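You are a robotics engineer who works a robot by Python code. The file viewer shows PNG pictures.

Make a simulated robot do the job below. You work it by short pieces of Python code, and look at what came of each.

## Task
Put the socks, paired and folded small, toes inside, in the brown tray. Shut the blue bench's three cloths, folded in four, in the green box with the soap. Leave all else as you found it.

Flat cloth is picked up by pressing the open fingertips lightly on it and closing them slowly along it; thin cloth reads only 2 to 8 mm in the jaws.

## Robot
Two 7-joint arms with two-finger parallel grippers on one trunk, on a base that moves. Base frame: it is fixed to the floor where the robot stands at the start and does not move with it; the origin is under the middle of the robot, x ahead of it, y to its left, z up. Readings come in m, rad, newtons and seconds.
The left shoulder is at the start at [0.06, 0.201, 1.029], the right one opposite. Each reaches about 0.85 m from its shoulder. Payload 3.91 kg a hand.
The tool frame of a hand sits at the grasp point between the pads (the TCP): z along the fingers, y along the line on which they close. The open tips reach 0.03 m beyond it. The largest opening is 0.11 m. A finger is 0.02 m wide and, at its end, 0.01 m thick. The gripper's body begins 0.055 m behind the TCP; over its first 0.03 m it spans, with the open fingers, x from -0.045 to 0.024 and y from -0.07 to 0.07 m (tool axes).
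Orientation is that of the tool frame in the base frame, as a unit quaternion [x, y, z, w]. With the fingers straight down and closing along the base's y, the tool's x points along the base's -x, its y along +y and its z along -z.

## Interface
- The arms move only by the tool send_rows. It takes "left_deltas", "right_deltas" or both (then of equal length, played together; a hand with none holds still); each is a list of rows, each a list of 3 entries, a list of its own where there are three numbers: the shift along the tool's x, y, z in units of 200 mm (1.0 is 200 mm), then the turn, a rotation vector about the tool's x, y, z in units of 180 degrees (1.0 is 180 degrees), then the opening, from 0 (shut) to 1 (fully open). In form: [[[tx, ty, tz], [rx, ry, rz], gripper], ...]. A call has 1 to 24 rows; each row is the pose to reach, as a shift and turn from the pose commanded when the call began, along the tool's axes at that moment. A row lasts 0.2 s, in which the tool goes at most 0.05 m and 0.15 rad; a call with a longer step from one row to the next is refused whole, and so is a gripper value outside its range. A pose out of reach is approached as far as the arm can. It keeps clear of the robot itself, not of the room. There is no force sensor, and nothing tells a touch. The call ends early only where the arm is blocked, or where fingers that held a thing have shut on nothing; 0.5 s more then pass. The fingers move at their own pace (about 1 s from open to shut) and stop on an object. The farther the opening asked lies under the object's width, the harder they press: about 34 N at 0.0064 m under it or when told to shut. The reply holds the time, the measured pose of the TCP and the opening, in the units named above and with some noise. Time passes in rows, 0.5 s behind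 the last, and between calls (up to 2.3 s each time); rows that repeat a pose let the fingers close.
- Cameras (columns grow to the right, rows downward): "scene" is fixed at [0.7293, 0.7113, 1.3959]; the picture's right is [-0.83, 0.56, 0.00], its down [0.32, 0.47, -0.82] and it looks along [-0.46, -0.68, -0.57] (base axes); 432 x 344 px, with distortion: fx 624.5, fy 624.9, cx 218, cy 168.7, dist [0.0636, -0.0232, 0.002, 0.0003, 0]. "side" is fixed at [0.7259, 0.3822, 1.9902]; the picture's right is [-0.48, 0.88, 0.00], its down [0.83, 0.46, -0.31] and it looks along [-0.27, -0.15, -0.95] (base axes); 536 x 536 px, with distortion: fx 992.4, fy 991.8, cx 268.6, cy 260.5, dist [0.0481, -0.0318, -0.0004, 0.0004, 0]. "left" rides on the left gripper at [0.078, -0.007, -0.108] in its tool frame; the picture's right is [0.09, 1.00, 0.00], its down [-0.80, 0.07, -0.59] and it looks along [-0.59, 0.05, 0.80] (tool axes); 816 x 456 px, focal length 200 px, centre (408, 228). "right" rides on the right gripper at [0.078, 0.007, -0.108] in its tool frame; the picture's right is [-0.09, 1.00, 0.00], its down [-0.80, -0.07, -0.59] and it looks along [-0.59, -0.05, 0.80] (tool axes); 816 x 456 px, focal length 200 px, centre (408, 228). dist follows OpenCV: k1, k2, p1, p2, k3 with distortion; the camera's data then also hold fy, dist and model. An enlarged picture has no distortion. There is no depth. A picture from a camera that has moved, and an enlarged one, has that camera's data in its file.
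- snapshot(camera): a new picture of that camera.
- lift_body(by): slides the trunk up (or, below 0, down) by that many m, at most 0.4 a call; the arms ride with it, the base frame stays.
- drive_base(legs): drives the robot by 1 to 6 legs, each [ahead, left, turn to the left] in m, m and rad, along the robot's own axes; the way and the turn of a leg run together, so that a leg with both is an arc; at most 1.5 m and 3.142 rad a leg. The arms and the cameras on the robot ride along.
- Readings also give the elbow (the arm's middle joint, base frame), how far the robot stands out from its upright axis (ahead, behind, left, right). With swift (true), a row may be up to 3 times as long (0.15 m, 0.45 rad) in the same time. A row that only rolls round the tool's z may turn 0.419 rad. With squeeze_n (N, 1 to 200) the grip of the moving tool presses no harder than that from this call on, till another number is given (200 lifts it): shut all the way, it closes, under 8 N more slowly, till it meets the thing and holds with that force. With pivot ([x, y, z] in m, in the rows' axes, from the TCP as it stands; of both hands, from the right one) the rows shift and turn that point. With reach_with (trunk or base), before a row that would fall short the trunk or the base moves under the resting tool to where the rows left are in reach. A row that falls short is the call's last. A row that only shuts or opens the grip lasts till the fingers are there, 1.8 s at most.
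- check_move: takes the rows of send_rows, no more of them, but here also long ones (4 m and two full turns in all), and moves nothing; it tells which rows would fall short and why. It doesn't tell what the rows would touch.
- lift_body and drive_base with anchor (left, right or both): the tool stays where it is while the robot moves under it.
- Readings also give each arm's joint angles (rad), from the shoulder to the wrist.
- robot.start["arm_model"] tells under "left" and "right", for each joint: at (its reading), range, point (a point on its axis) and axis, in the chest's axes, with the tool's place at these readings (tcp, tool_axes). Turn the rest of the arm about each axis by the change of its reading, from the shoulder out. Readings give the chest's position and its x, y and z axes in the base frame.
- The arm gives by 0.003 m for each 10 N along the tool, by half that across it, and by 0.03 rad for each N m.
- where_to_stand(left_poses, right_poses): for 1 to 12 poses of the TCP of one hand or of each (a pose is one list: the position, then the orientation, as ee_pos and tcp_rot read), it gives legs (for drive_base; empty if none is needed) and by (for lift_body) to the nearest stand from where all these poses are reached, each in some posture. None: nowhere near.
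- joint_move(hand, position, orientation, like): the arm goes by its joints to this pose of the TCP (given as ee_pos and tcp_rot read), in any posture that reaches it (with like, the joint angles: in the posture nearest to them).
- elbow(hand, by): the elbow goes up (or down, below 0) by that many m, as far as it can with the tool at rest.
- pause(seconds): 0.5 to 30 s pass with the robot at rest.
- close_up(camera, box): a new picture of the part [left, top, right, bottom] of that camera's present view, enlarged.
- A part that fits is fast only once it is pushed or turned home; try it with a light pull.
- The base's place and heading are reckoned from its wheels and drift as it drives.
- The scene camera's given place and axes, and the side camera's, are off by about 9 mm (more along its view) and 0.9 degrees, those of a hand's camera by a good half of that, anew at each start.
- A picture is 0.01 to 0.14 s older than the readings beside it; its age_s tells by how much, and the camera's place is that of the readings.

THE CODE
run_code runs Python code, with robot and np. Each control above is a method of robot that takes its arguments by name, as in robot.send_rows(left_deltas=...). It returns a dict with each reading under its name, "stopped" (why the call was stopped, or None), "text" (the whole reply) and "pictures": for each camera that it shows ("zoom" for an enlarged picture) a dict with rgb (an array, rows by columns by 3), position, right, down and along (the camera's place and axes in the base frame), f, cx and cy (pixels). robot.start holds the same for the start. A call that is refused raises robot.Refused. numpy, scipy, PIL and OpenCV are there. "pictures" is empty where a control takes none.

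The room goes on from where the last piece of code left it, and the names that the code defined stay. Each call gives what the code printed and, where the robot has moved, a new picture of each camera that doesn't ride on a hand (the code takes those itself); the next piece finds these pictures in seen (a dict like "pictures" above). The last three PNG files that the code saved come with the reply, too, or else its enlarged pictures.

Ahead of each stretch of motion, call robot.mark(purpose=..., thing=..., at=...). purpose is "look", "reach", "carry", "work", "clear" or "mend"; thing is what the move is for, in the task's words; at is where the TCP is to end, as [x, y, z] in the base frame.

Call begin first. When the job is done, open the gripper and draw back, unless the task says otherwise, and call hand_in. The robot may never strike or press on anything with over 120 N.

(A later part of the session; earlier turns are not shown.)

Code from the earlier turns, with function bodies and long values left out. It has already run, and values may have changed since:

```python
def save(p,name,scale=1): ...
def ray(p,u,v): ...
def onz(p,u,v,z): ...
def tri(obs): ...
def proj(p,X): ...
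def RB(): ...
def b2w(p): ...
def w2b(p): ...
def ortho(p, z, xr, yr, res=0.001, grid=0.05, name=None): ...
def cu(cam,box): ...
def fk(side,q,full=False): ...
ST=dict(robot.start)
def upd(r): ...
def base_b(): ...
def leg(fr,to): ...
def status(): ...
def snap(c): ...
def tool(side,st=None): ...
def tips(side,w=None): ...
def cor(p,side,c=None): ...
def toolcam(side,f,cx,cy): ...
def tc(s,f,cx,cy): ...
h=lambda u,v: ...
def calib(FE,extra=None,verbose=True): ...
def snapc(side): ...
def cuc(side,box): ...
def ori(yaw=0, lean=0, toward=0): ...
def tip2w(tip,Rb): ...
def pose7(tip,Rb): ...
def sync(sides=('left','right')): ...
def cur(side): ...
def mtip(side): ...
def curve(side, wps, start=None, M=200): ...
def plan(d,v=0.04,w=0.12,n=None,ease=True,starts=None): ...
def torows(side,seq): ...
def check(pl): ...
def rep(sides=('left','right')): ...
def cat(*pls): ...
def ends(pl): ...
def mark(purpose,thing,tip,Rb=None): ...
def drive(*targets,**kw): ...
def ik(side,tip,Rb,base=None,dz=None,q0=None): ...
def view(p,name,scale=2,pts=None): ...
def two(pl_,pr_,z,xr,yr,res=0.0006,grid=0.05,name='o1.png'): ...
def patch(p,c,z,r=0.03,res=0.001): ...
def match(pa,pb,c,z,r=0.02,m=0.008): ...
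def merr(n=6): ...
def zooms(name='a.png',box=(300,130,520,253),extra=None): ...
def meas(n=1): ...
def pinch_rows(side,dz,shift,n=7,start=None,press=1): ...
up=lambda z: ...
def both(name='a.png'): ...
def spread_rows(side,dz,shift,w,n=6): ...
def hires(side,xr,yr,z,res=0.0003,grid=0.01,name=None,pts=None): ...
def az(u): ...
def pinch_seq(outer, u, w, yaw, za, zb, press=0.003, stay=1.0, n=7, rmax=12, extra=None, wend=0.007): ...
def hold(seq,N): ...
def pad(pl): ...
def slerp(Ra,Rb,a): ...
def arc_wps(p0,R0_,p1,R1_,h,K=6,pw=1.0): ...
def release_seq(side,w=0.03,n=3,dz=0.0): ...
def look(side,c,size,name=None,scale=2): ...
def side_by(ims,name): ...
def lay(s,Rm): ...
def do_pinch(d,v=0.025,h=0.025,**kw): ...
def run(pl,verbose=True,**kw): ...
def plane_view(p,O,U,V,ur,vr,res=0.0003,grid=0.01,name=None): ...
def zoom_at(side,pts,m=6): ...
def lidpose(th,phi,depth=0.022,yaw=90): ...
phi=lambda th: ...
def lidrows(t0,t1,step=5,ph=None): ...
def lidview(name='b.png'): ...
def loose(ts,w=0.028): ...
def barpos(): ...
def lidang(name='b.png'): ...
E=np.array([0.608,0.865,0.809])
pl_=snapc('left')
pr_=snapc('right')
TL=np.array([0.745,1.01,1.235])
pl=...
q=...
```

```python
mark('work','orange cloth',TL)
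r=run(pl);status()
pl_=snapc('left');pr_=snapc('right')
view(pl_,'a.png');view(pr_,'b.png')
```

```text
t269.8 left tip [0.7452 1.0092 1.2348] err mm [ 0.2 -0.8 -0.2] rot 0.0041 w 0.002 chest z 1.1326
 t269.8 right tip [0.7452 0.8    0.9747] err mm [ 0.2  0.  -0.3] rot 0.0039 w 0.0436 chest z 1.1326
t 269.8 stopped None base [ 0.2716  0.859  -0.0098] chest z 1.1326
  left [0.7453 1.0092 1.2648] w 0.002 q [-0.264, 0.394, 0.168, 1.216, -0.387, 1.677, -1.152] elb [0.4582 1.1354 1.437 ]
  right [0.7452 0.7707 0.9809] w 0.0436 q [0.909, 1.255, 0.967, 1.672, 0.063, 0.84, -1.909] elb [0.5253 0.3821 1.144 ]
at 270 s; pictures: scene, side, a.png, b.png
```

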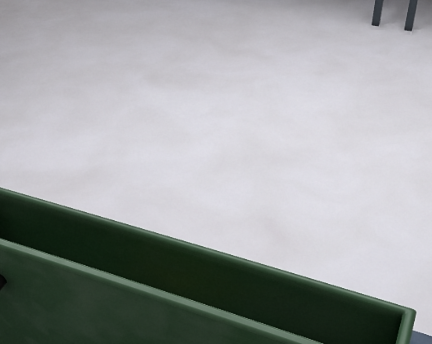

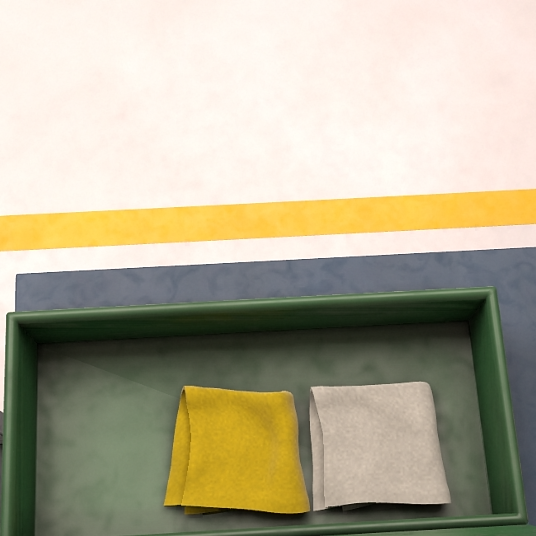

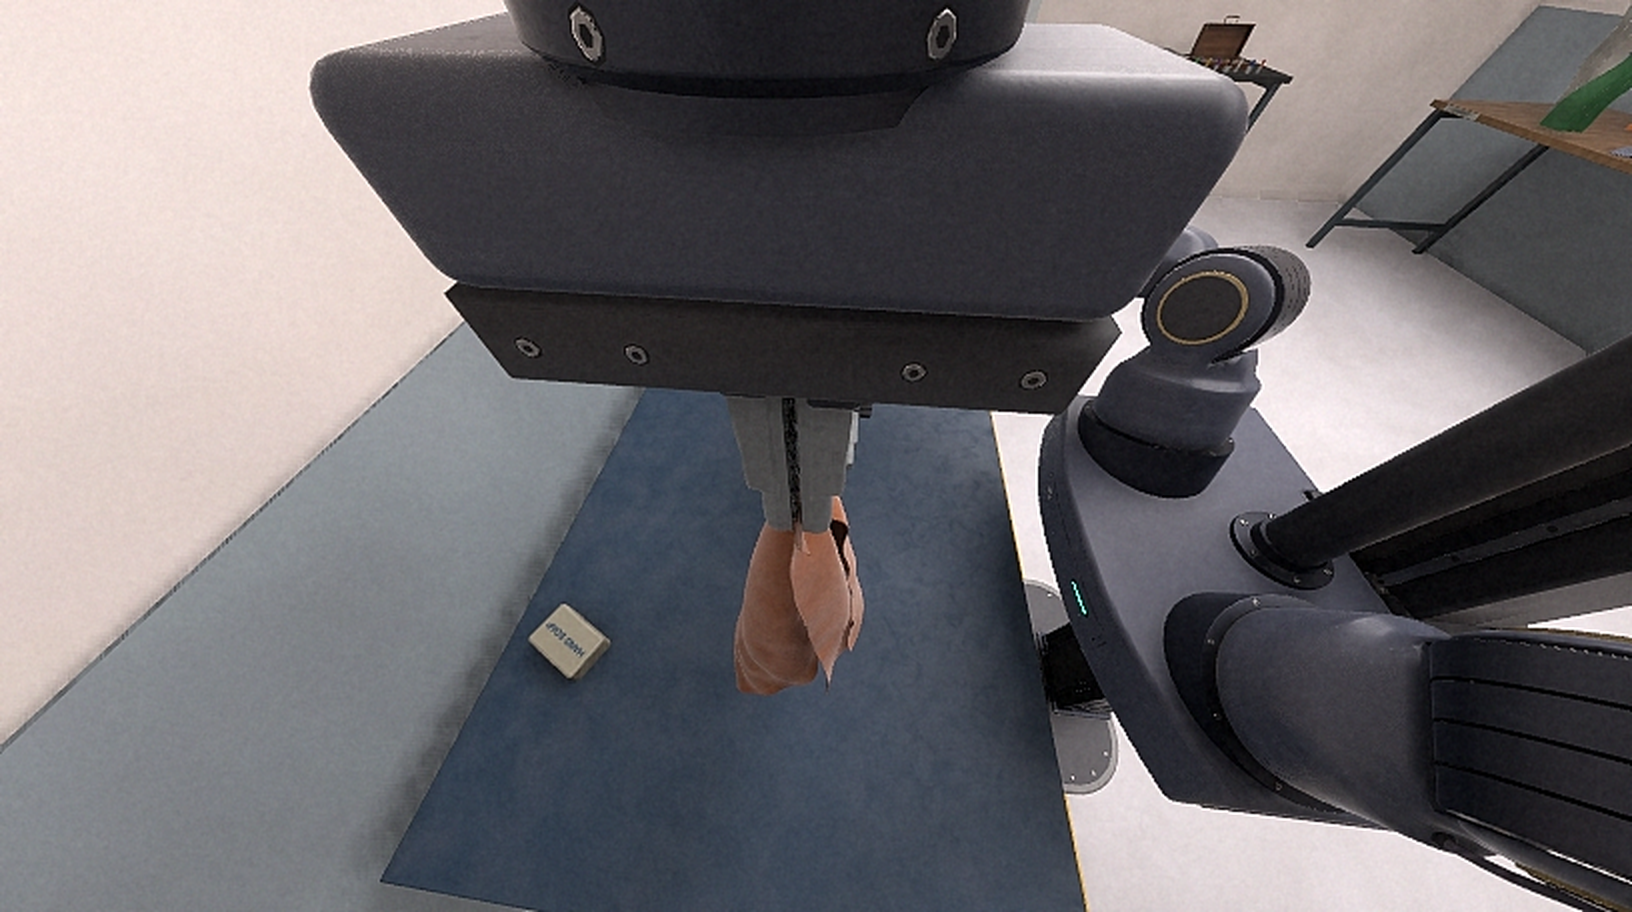

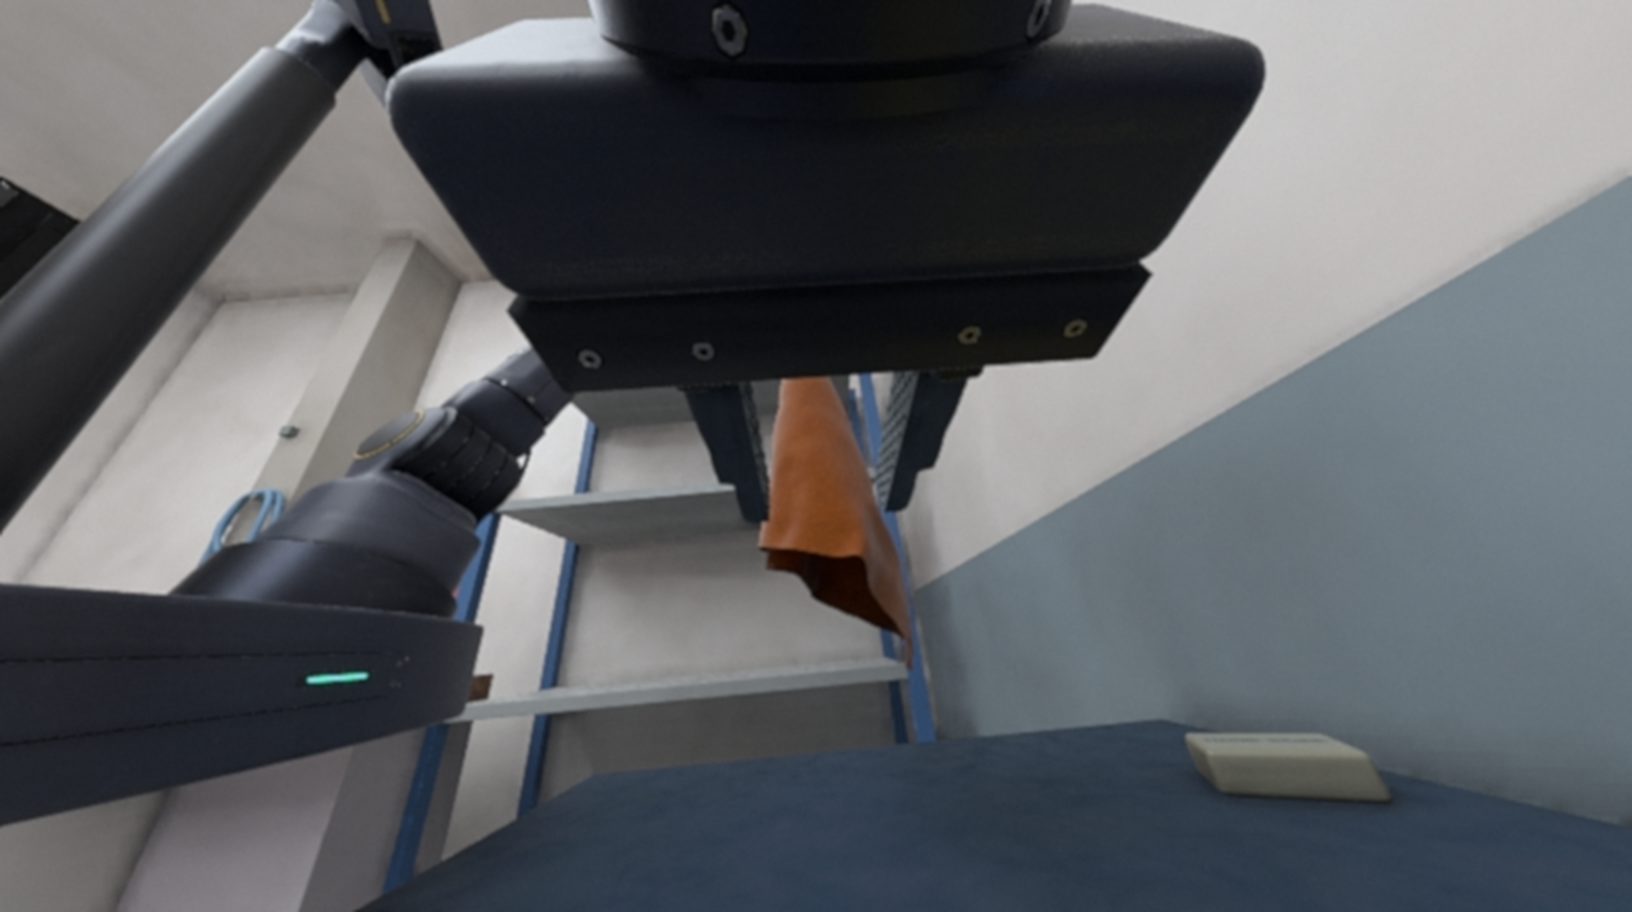

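```python
zl,a=look('left',(0.745,1.0,1.0),0.3,'a.png')
zr,a=look('right',(0.755,0.99,0.96),0.32,'b.png')
print(ST.get('clock'))
```

```text
269.8
at 273 s; pictures: a.png, b.png
```

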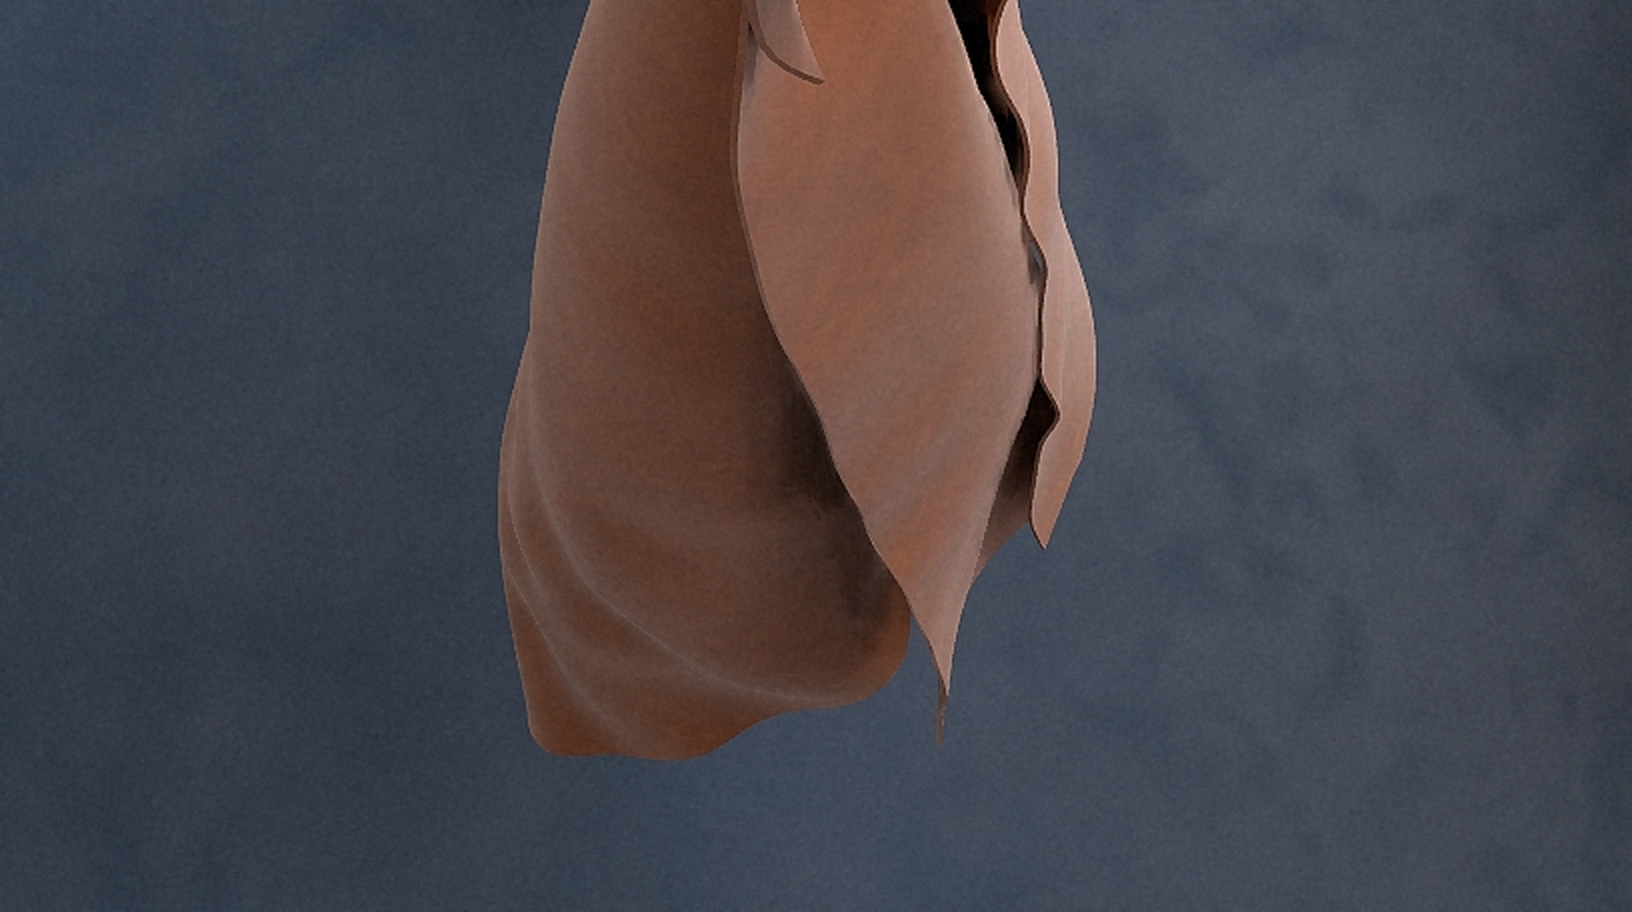

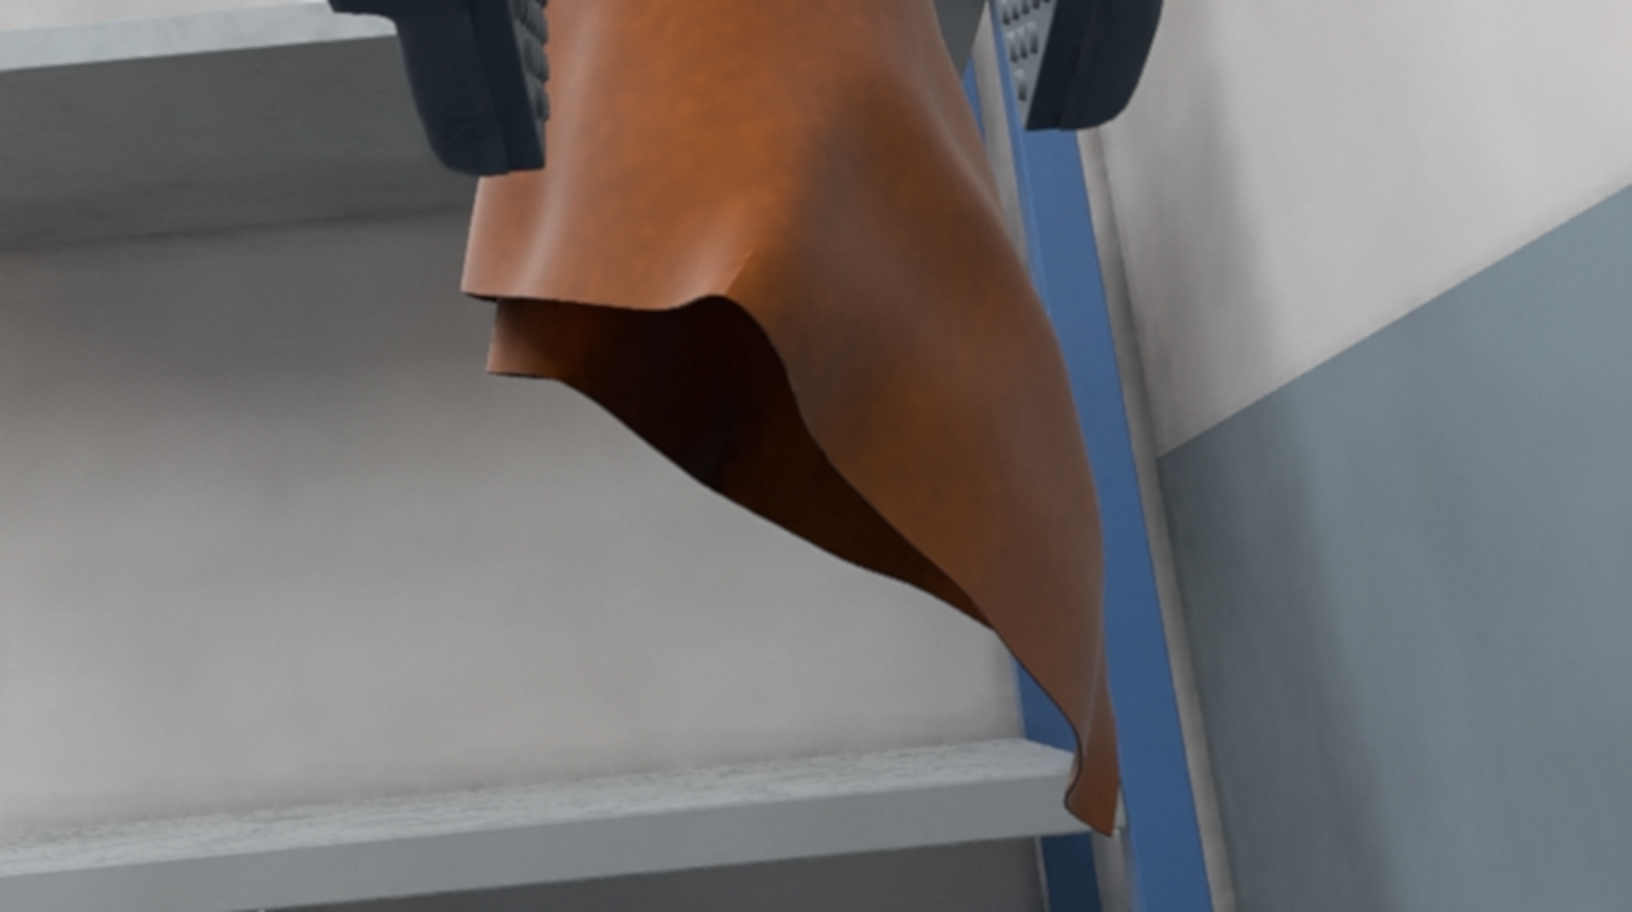

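```python
def d2(x,y): return ((1631-x+0.5)/2-0.5,(911-y+0.5)/2-0.5)
def T2(a,b): 
    X,res=tri([(zl,*d2(*a)),(zr,*d2(*b))]);return np.round(w2b(X),4),res
for a in [(1045,548),(1032,520),(1082,455),(1096,360),(940,745)]:
    for b in [(462,292),(497,300),(487,372)]:
        print(a,b,T2(a,b))
print('C3',T2((540,750),(1112,835)))
zl2,a=look('left',(0.70,0.99,0.99),0.1,'a.png')
zr2,a=look('right',(0.715,0.98,0.98),0.1,'b.png')
```

```text
(1045, 548) (462, 292) (array([0.6931, 1.0103, 0.9994]), [0.0085, 0.0085])
(1045, 548) (497, 300) (array([0.6967, 1.0108, 0.9978]), [0.0047, 0.0047])
(1045, 548) (487, 372) (array([0.695 , 1.0076, 0.9822]), [0.0051, 0.0051])
(1032, 520) (462, 292) (array([0.6946, 1.0055, 0.9983]), [0.0094, 0.0094])
(1032, 520) (497, 300) (array([0.6982, 1.006 , 0.9967]), [0.0056, 0.0056])
(1032, 520) (487, 372) (array([0.6966, 1.0026, 0.9813]), [0.0061, 0.0061])
(1082, 455) (462, 292) (array([0.6909, 0.994 , 0.9964]), [0.0041, 0.0041])
(1082, 455) (497, 300) (array([0.6943, 0.9944, 0.9949]), [0.0004, 0.0004])
(1082, 455) (487, 372) (array([0.6927, 0.9907, 0.9799]), [0.0006, 0.0006])
(1096, 360) (462, 292) (array([0.6908, 0.9762, 0.9929]), [0.0015, 0.0015])
(1096, 360) (497, 300) (array([0.6941, 0.9765, 0.9915]), [0.002, 0.002])
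(1096, 360) (487, 372) (array([0.6925, 0.9723, 0.9772]), [0.0019, 0.0019])
(940, 745) (462, 292) (array([0.6995, 1.0419, 1.0059]), [0.0192, 0.0192])
(940, 745) (497, 300) (array([0.7034, 1.0427, 1.004 ]), [0.0152, 0.0152])
(940, 745) (487, 372) (array([0.7019, 1.0405, 0.9874]), [0.0161, 0.0161])
C3 (array([0.8068, 1.0393, 0.8842]), [0.0049, 0.0049])
at 277 s; pictures: a.png, b.png
```

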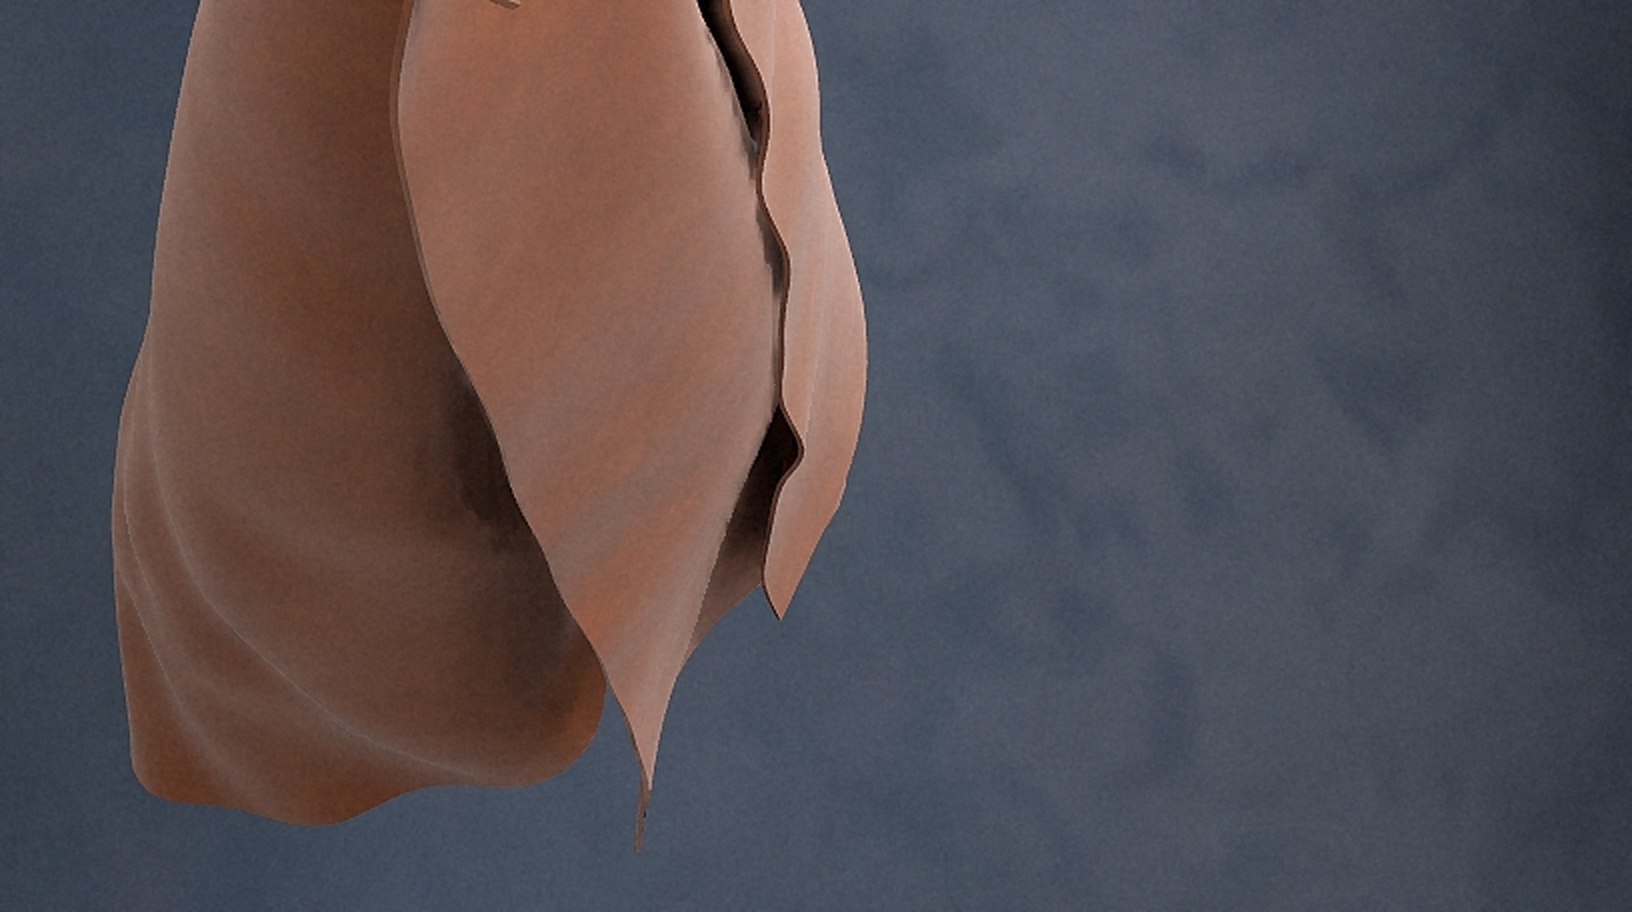

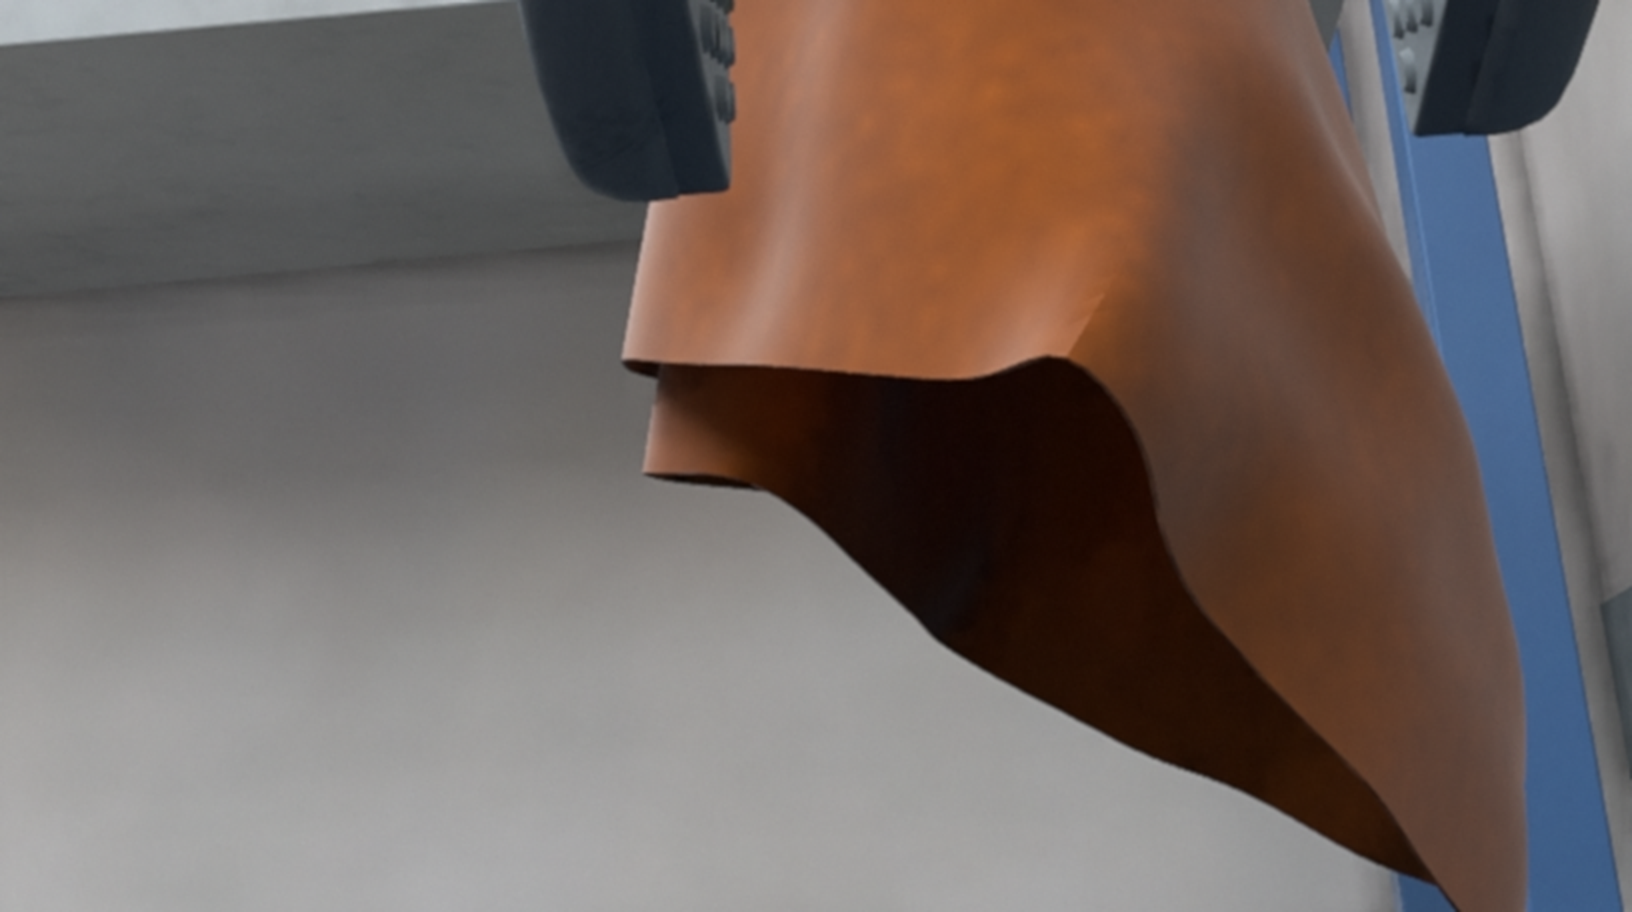

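```python
pL,RL=cur('left')
mark('work','orange cloth',pL)
vel=np.array([0.3,0.55,0.8,1,1,1,1,1,1,1,1,1,0.9,0.75,0.55,0.35,0.2]);ang=-90+175*np.cumsum(vel)/vel.sum()
print(np.radians(np.diff(ang)).max())
pl={'left':[(pL,ori(a_),0) for a_ in ang]}
r=run(pl);status()
zl,a=look('left',(0.755,1.0,1.0),0.3,'a.png')
zr,a=look('right',(0.755,0.99,0.96),0.32,'b.png')
```

```text
0.22793479037239406
 t280.8 left tip [0.7454 1.0099 1.2346] err mm [ 0.4 -0.1 -0.4] rot 0.002 w 0.0022 chest z 1.1326
t 280.8 stopped None base [ 0.2716  0.859  -0.0098] chest z 1.1326
  left [0.7453 1.0099 1.2646] w 0.0022 q [-0.588, 0.403, -0.325, 1.218, -0.213, 1.634, 1.768] elb [0.443  1.0977 1.45  ]
  right [0.7452 0.7706 0.9812] w 0.0436 q [0.909, 1.255, 0.969, 1.672, 0.065, 0.838, -1.909] elb [0.5253 0.3821 1.144 ]
at 282 s; pictures: scene, side, a.png, b.png
```

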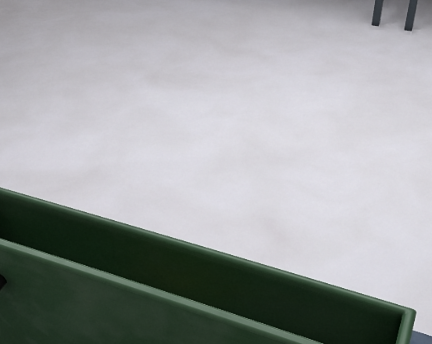

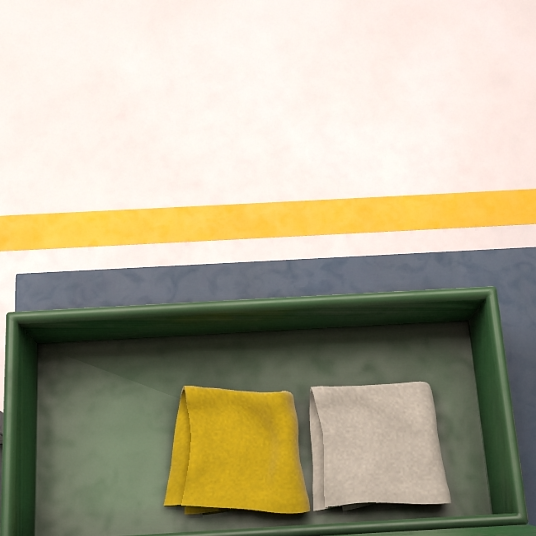

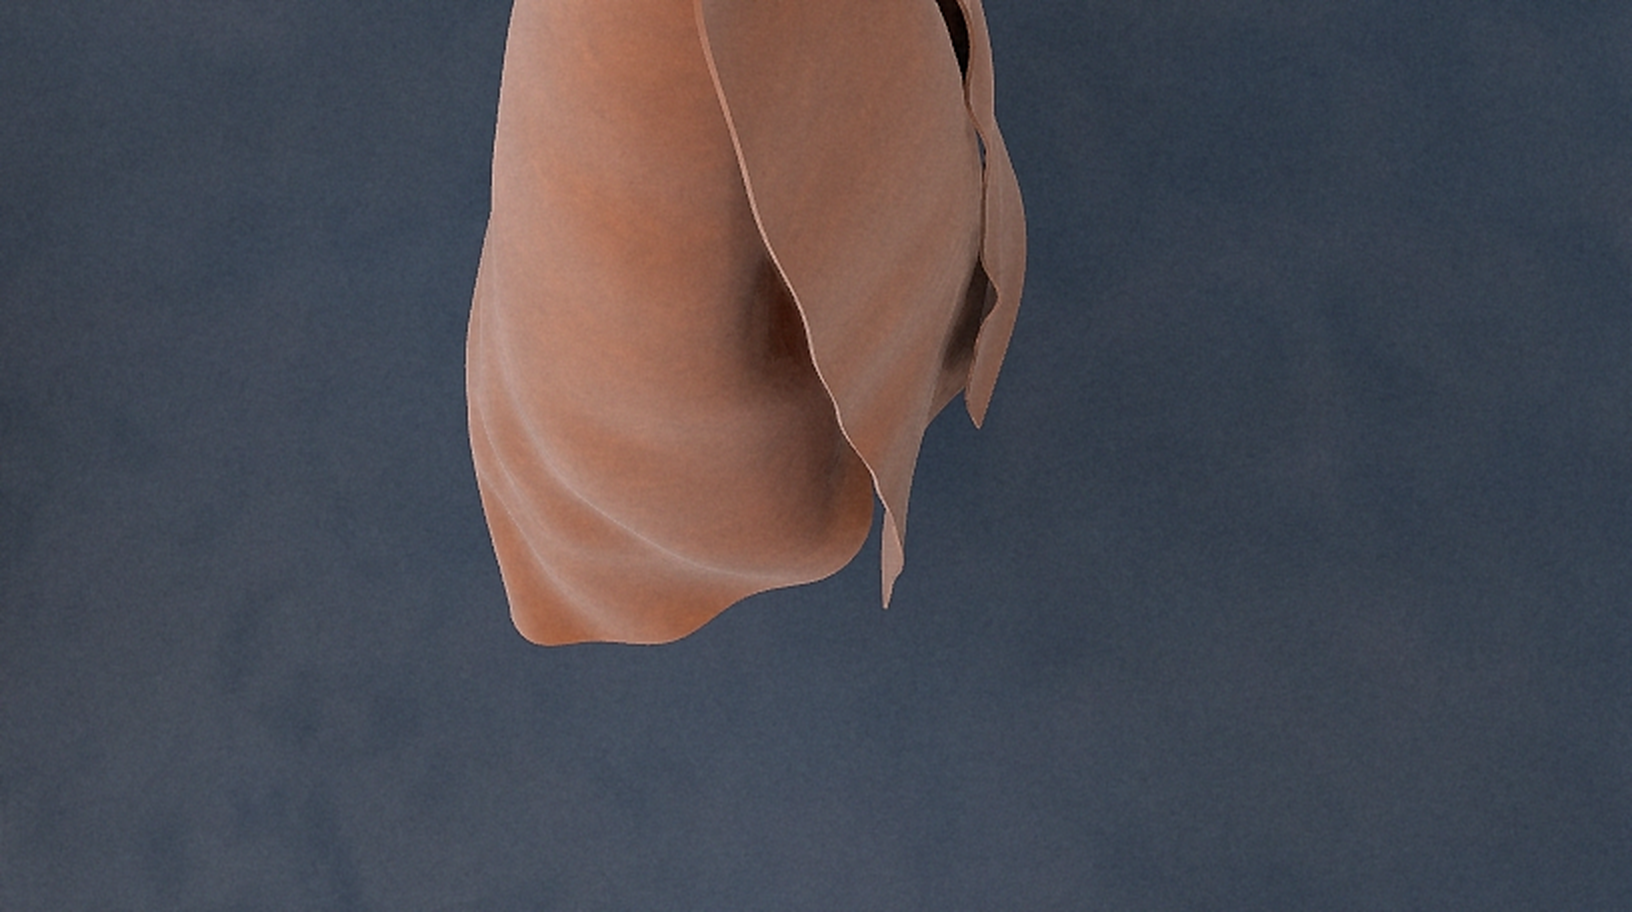

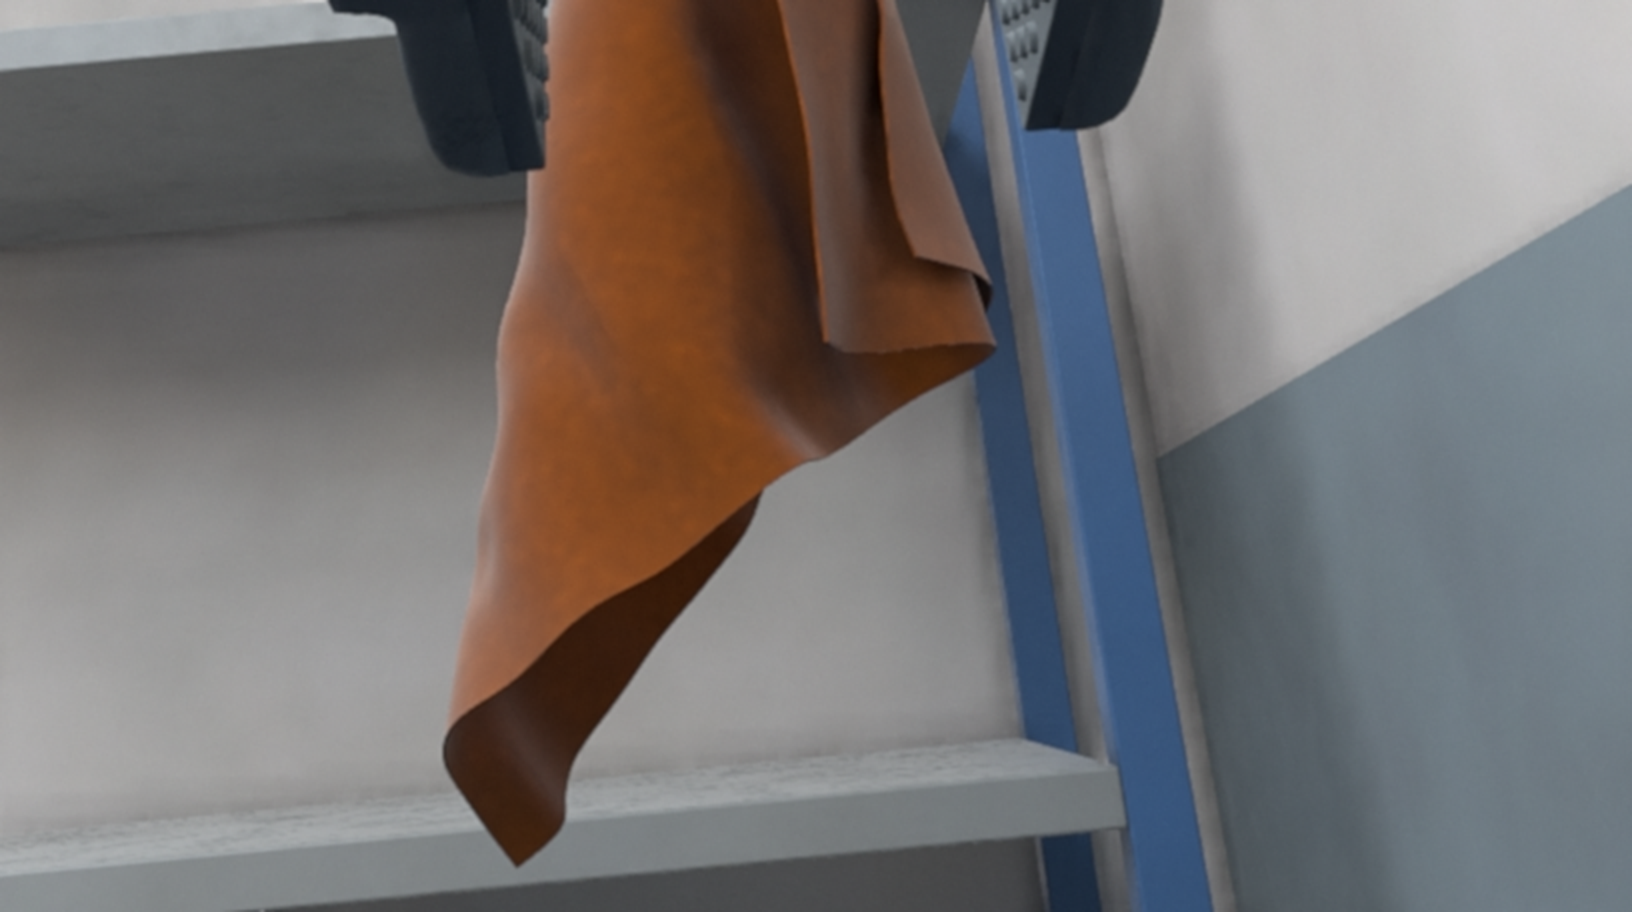

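```python
print('C4',T2((886,607),(826,342)),'C2',T2((978,428),(915,257)))
zl,a=look('left',(0.765,0.985,0.99),0.16,'a.png')
zr,a=look('right',(0.77,0.98,1.0),0.2,'b.png')
```

```text
C4 (array([0.7643, 0.978 , 0.9784]), [0.0049, 0.0049]) C2 (array([0.7841, 1.0043, 0.999 ]), [0.0019, 0.0019])
at 282 s; pictures: a.png, b.png
```

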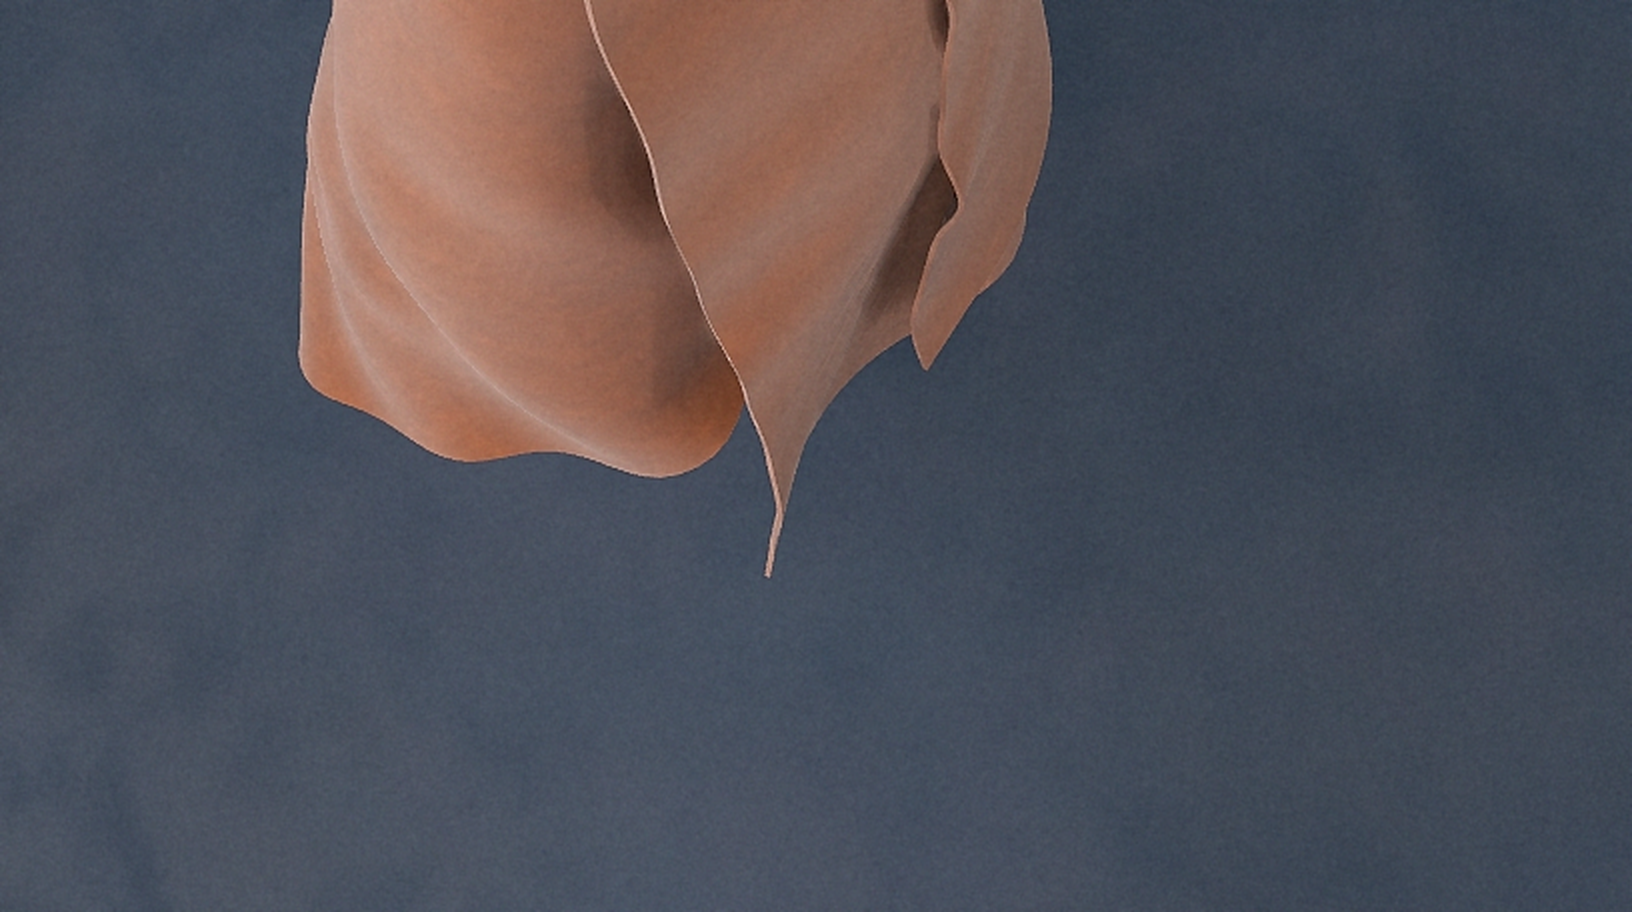

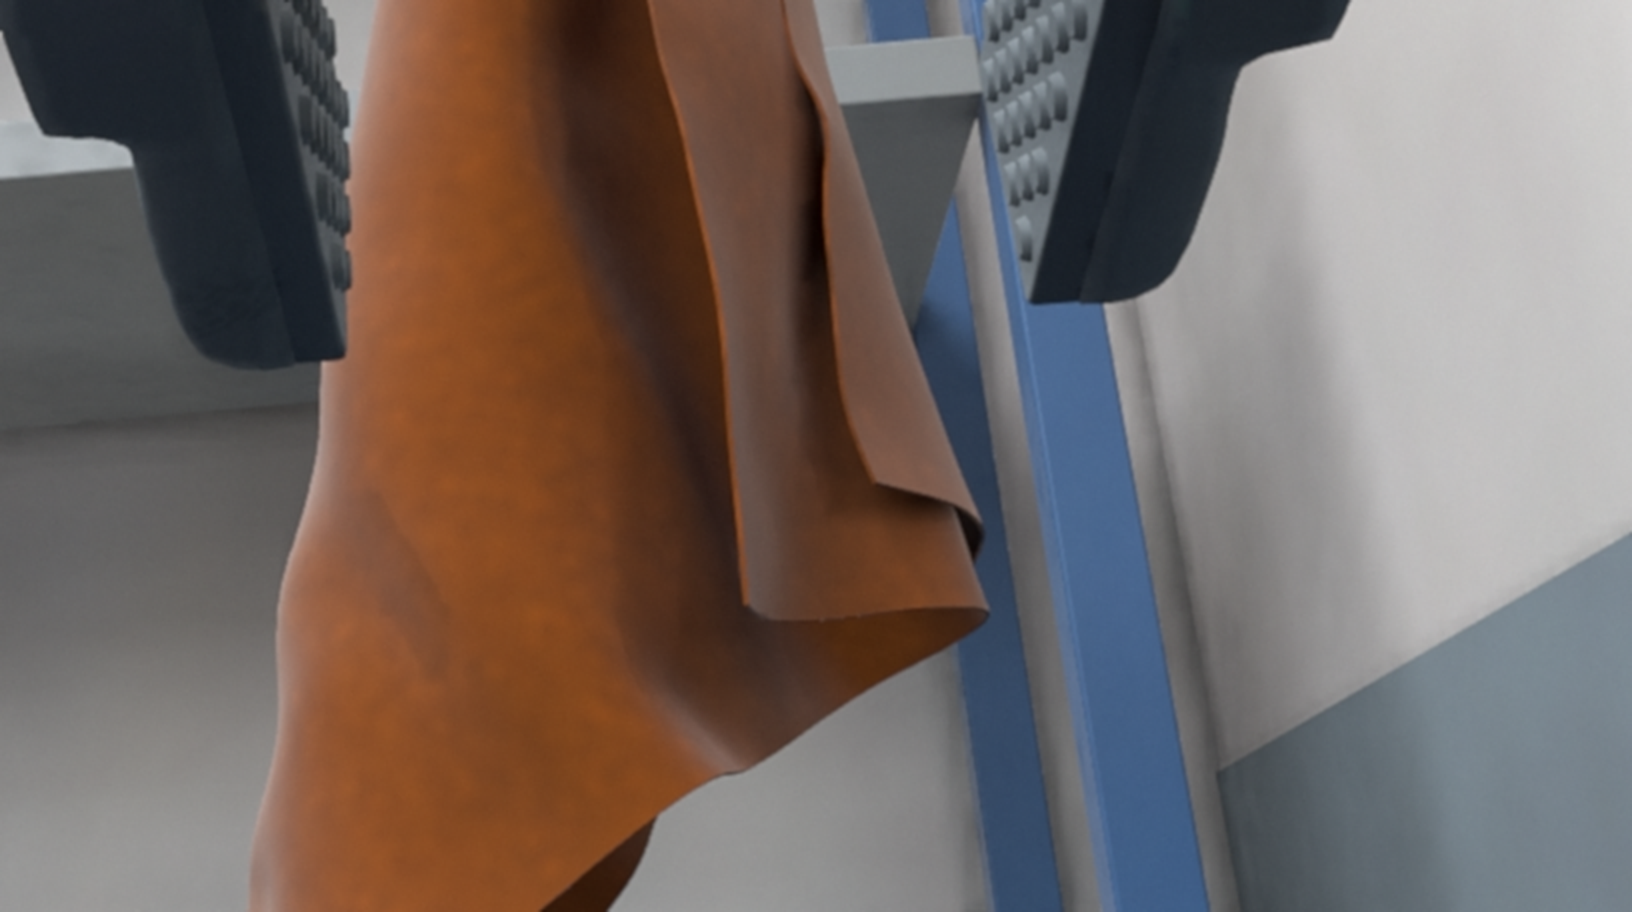

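```python
print('C4',T2((768,577),(747,603)),'C2',T2((927,370),(874,483)))
def match(ptsL,ptsR):
    from scipy.interpolate import interp1d
    A=np.array(ptsR,float);t=np.arange(len(A));f=interp1d(t,A,axis=0);B=f(np.linspace(0,len(A)-1,200))
    for a_ in ptsL:
        rs=[T2(a_,tuple(b_)) for b_ in B];i=int(np.argmin([r_[1][0] for r_ in rs]));print(a_,np.round(B[i]),rs[i])
print('hem');match([(785,505),(805,440),(835,395),(875,355),(910,335)],[(747,603),(765,617),(810,620),(880,610),(950,606),(988,610)])
print('edge');match([(779,510),(765,440),(740,375),(700,295),(660,200)],[(747,603),(735,500),(725,380),(712,260),(685,140),(650,0)])
# repeat a picture to see whether it still sways
z2,a=look('right',(0.77,0.98,1.0),0.2,'b.png')
z3,a=look('left',(0.765,0.985,0.99),0.16,'a.png')
print(np.abs(z2['rgb'].astype(float)-zr['rgb']).mean(),np.abs(z3['rgb'].astype(float)-zl['rgb']).mean())
```

```text
C4 (array([0.7588, 0.9705, 0.9772]), [0.0001, 0.0001]) C2 (array([0.7809, 0.9938, 0.9968]), [0.0001, 0.0001])
hem
(785, 505) [760. 613.] (array([0.7612, 0.9795, 0.9773]), [0.0, 0.0])
(805, 440) [778. 618.] (array([0.7642, 0.9877, 0.9778]), [0.0, 0.0])
(835, 395) [807. 620.] (array([0.7688, 0.9936, 0.9782]), [0.0, 0.0])
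(875, 355) [844. 615.] (array([0.7747, 0.9987, 0.9792]), [0.0, 0.0])
(910, 335) [878. 610.] (array([0.78  , 1.0013, 0.9799]), [0.0001, 0.0001])
edge
(779, 510) [722. 352.] (array([0.7594, 0.9745, 1.0129]), [0.0, 0.0])
(765, 440) [681. 123.] (array([0.7569, 0.9774, 1.0488]), [0.0, 0.0])
(740, 375) [652.   7.] (array([0.7541, 0.981 , 1.0695]), [0.0004, 0.0004])
(700, 295) [651.   4.] (array([0.7519, 0.9884, 1.0734]), [0.0029, 0.0029])
(660, 200) [651.   4.] (array([0.7498, 0.9975, 1.0775]), [0.0055, 0.0055])
7.1216988805756225 5.279089267285862
at 282 s; pictures: b.png, a.png
```

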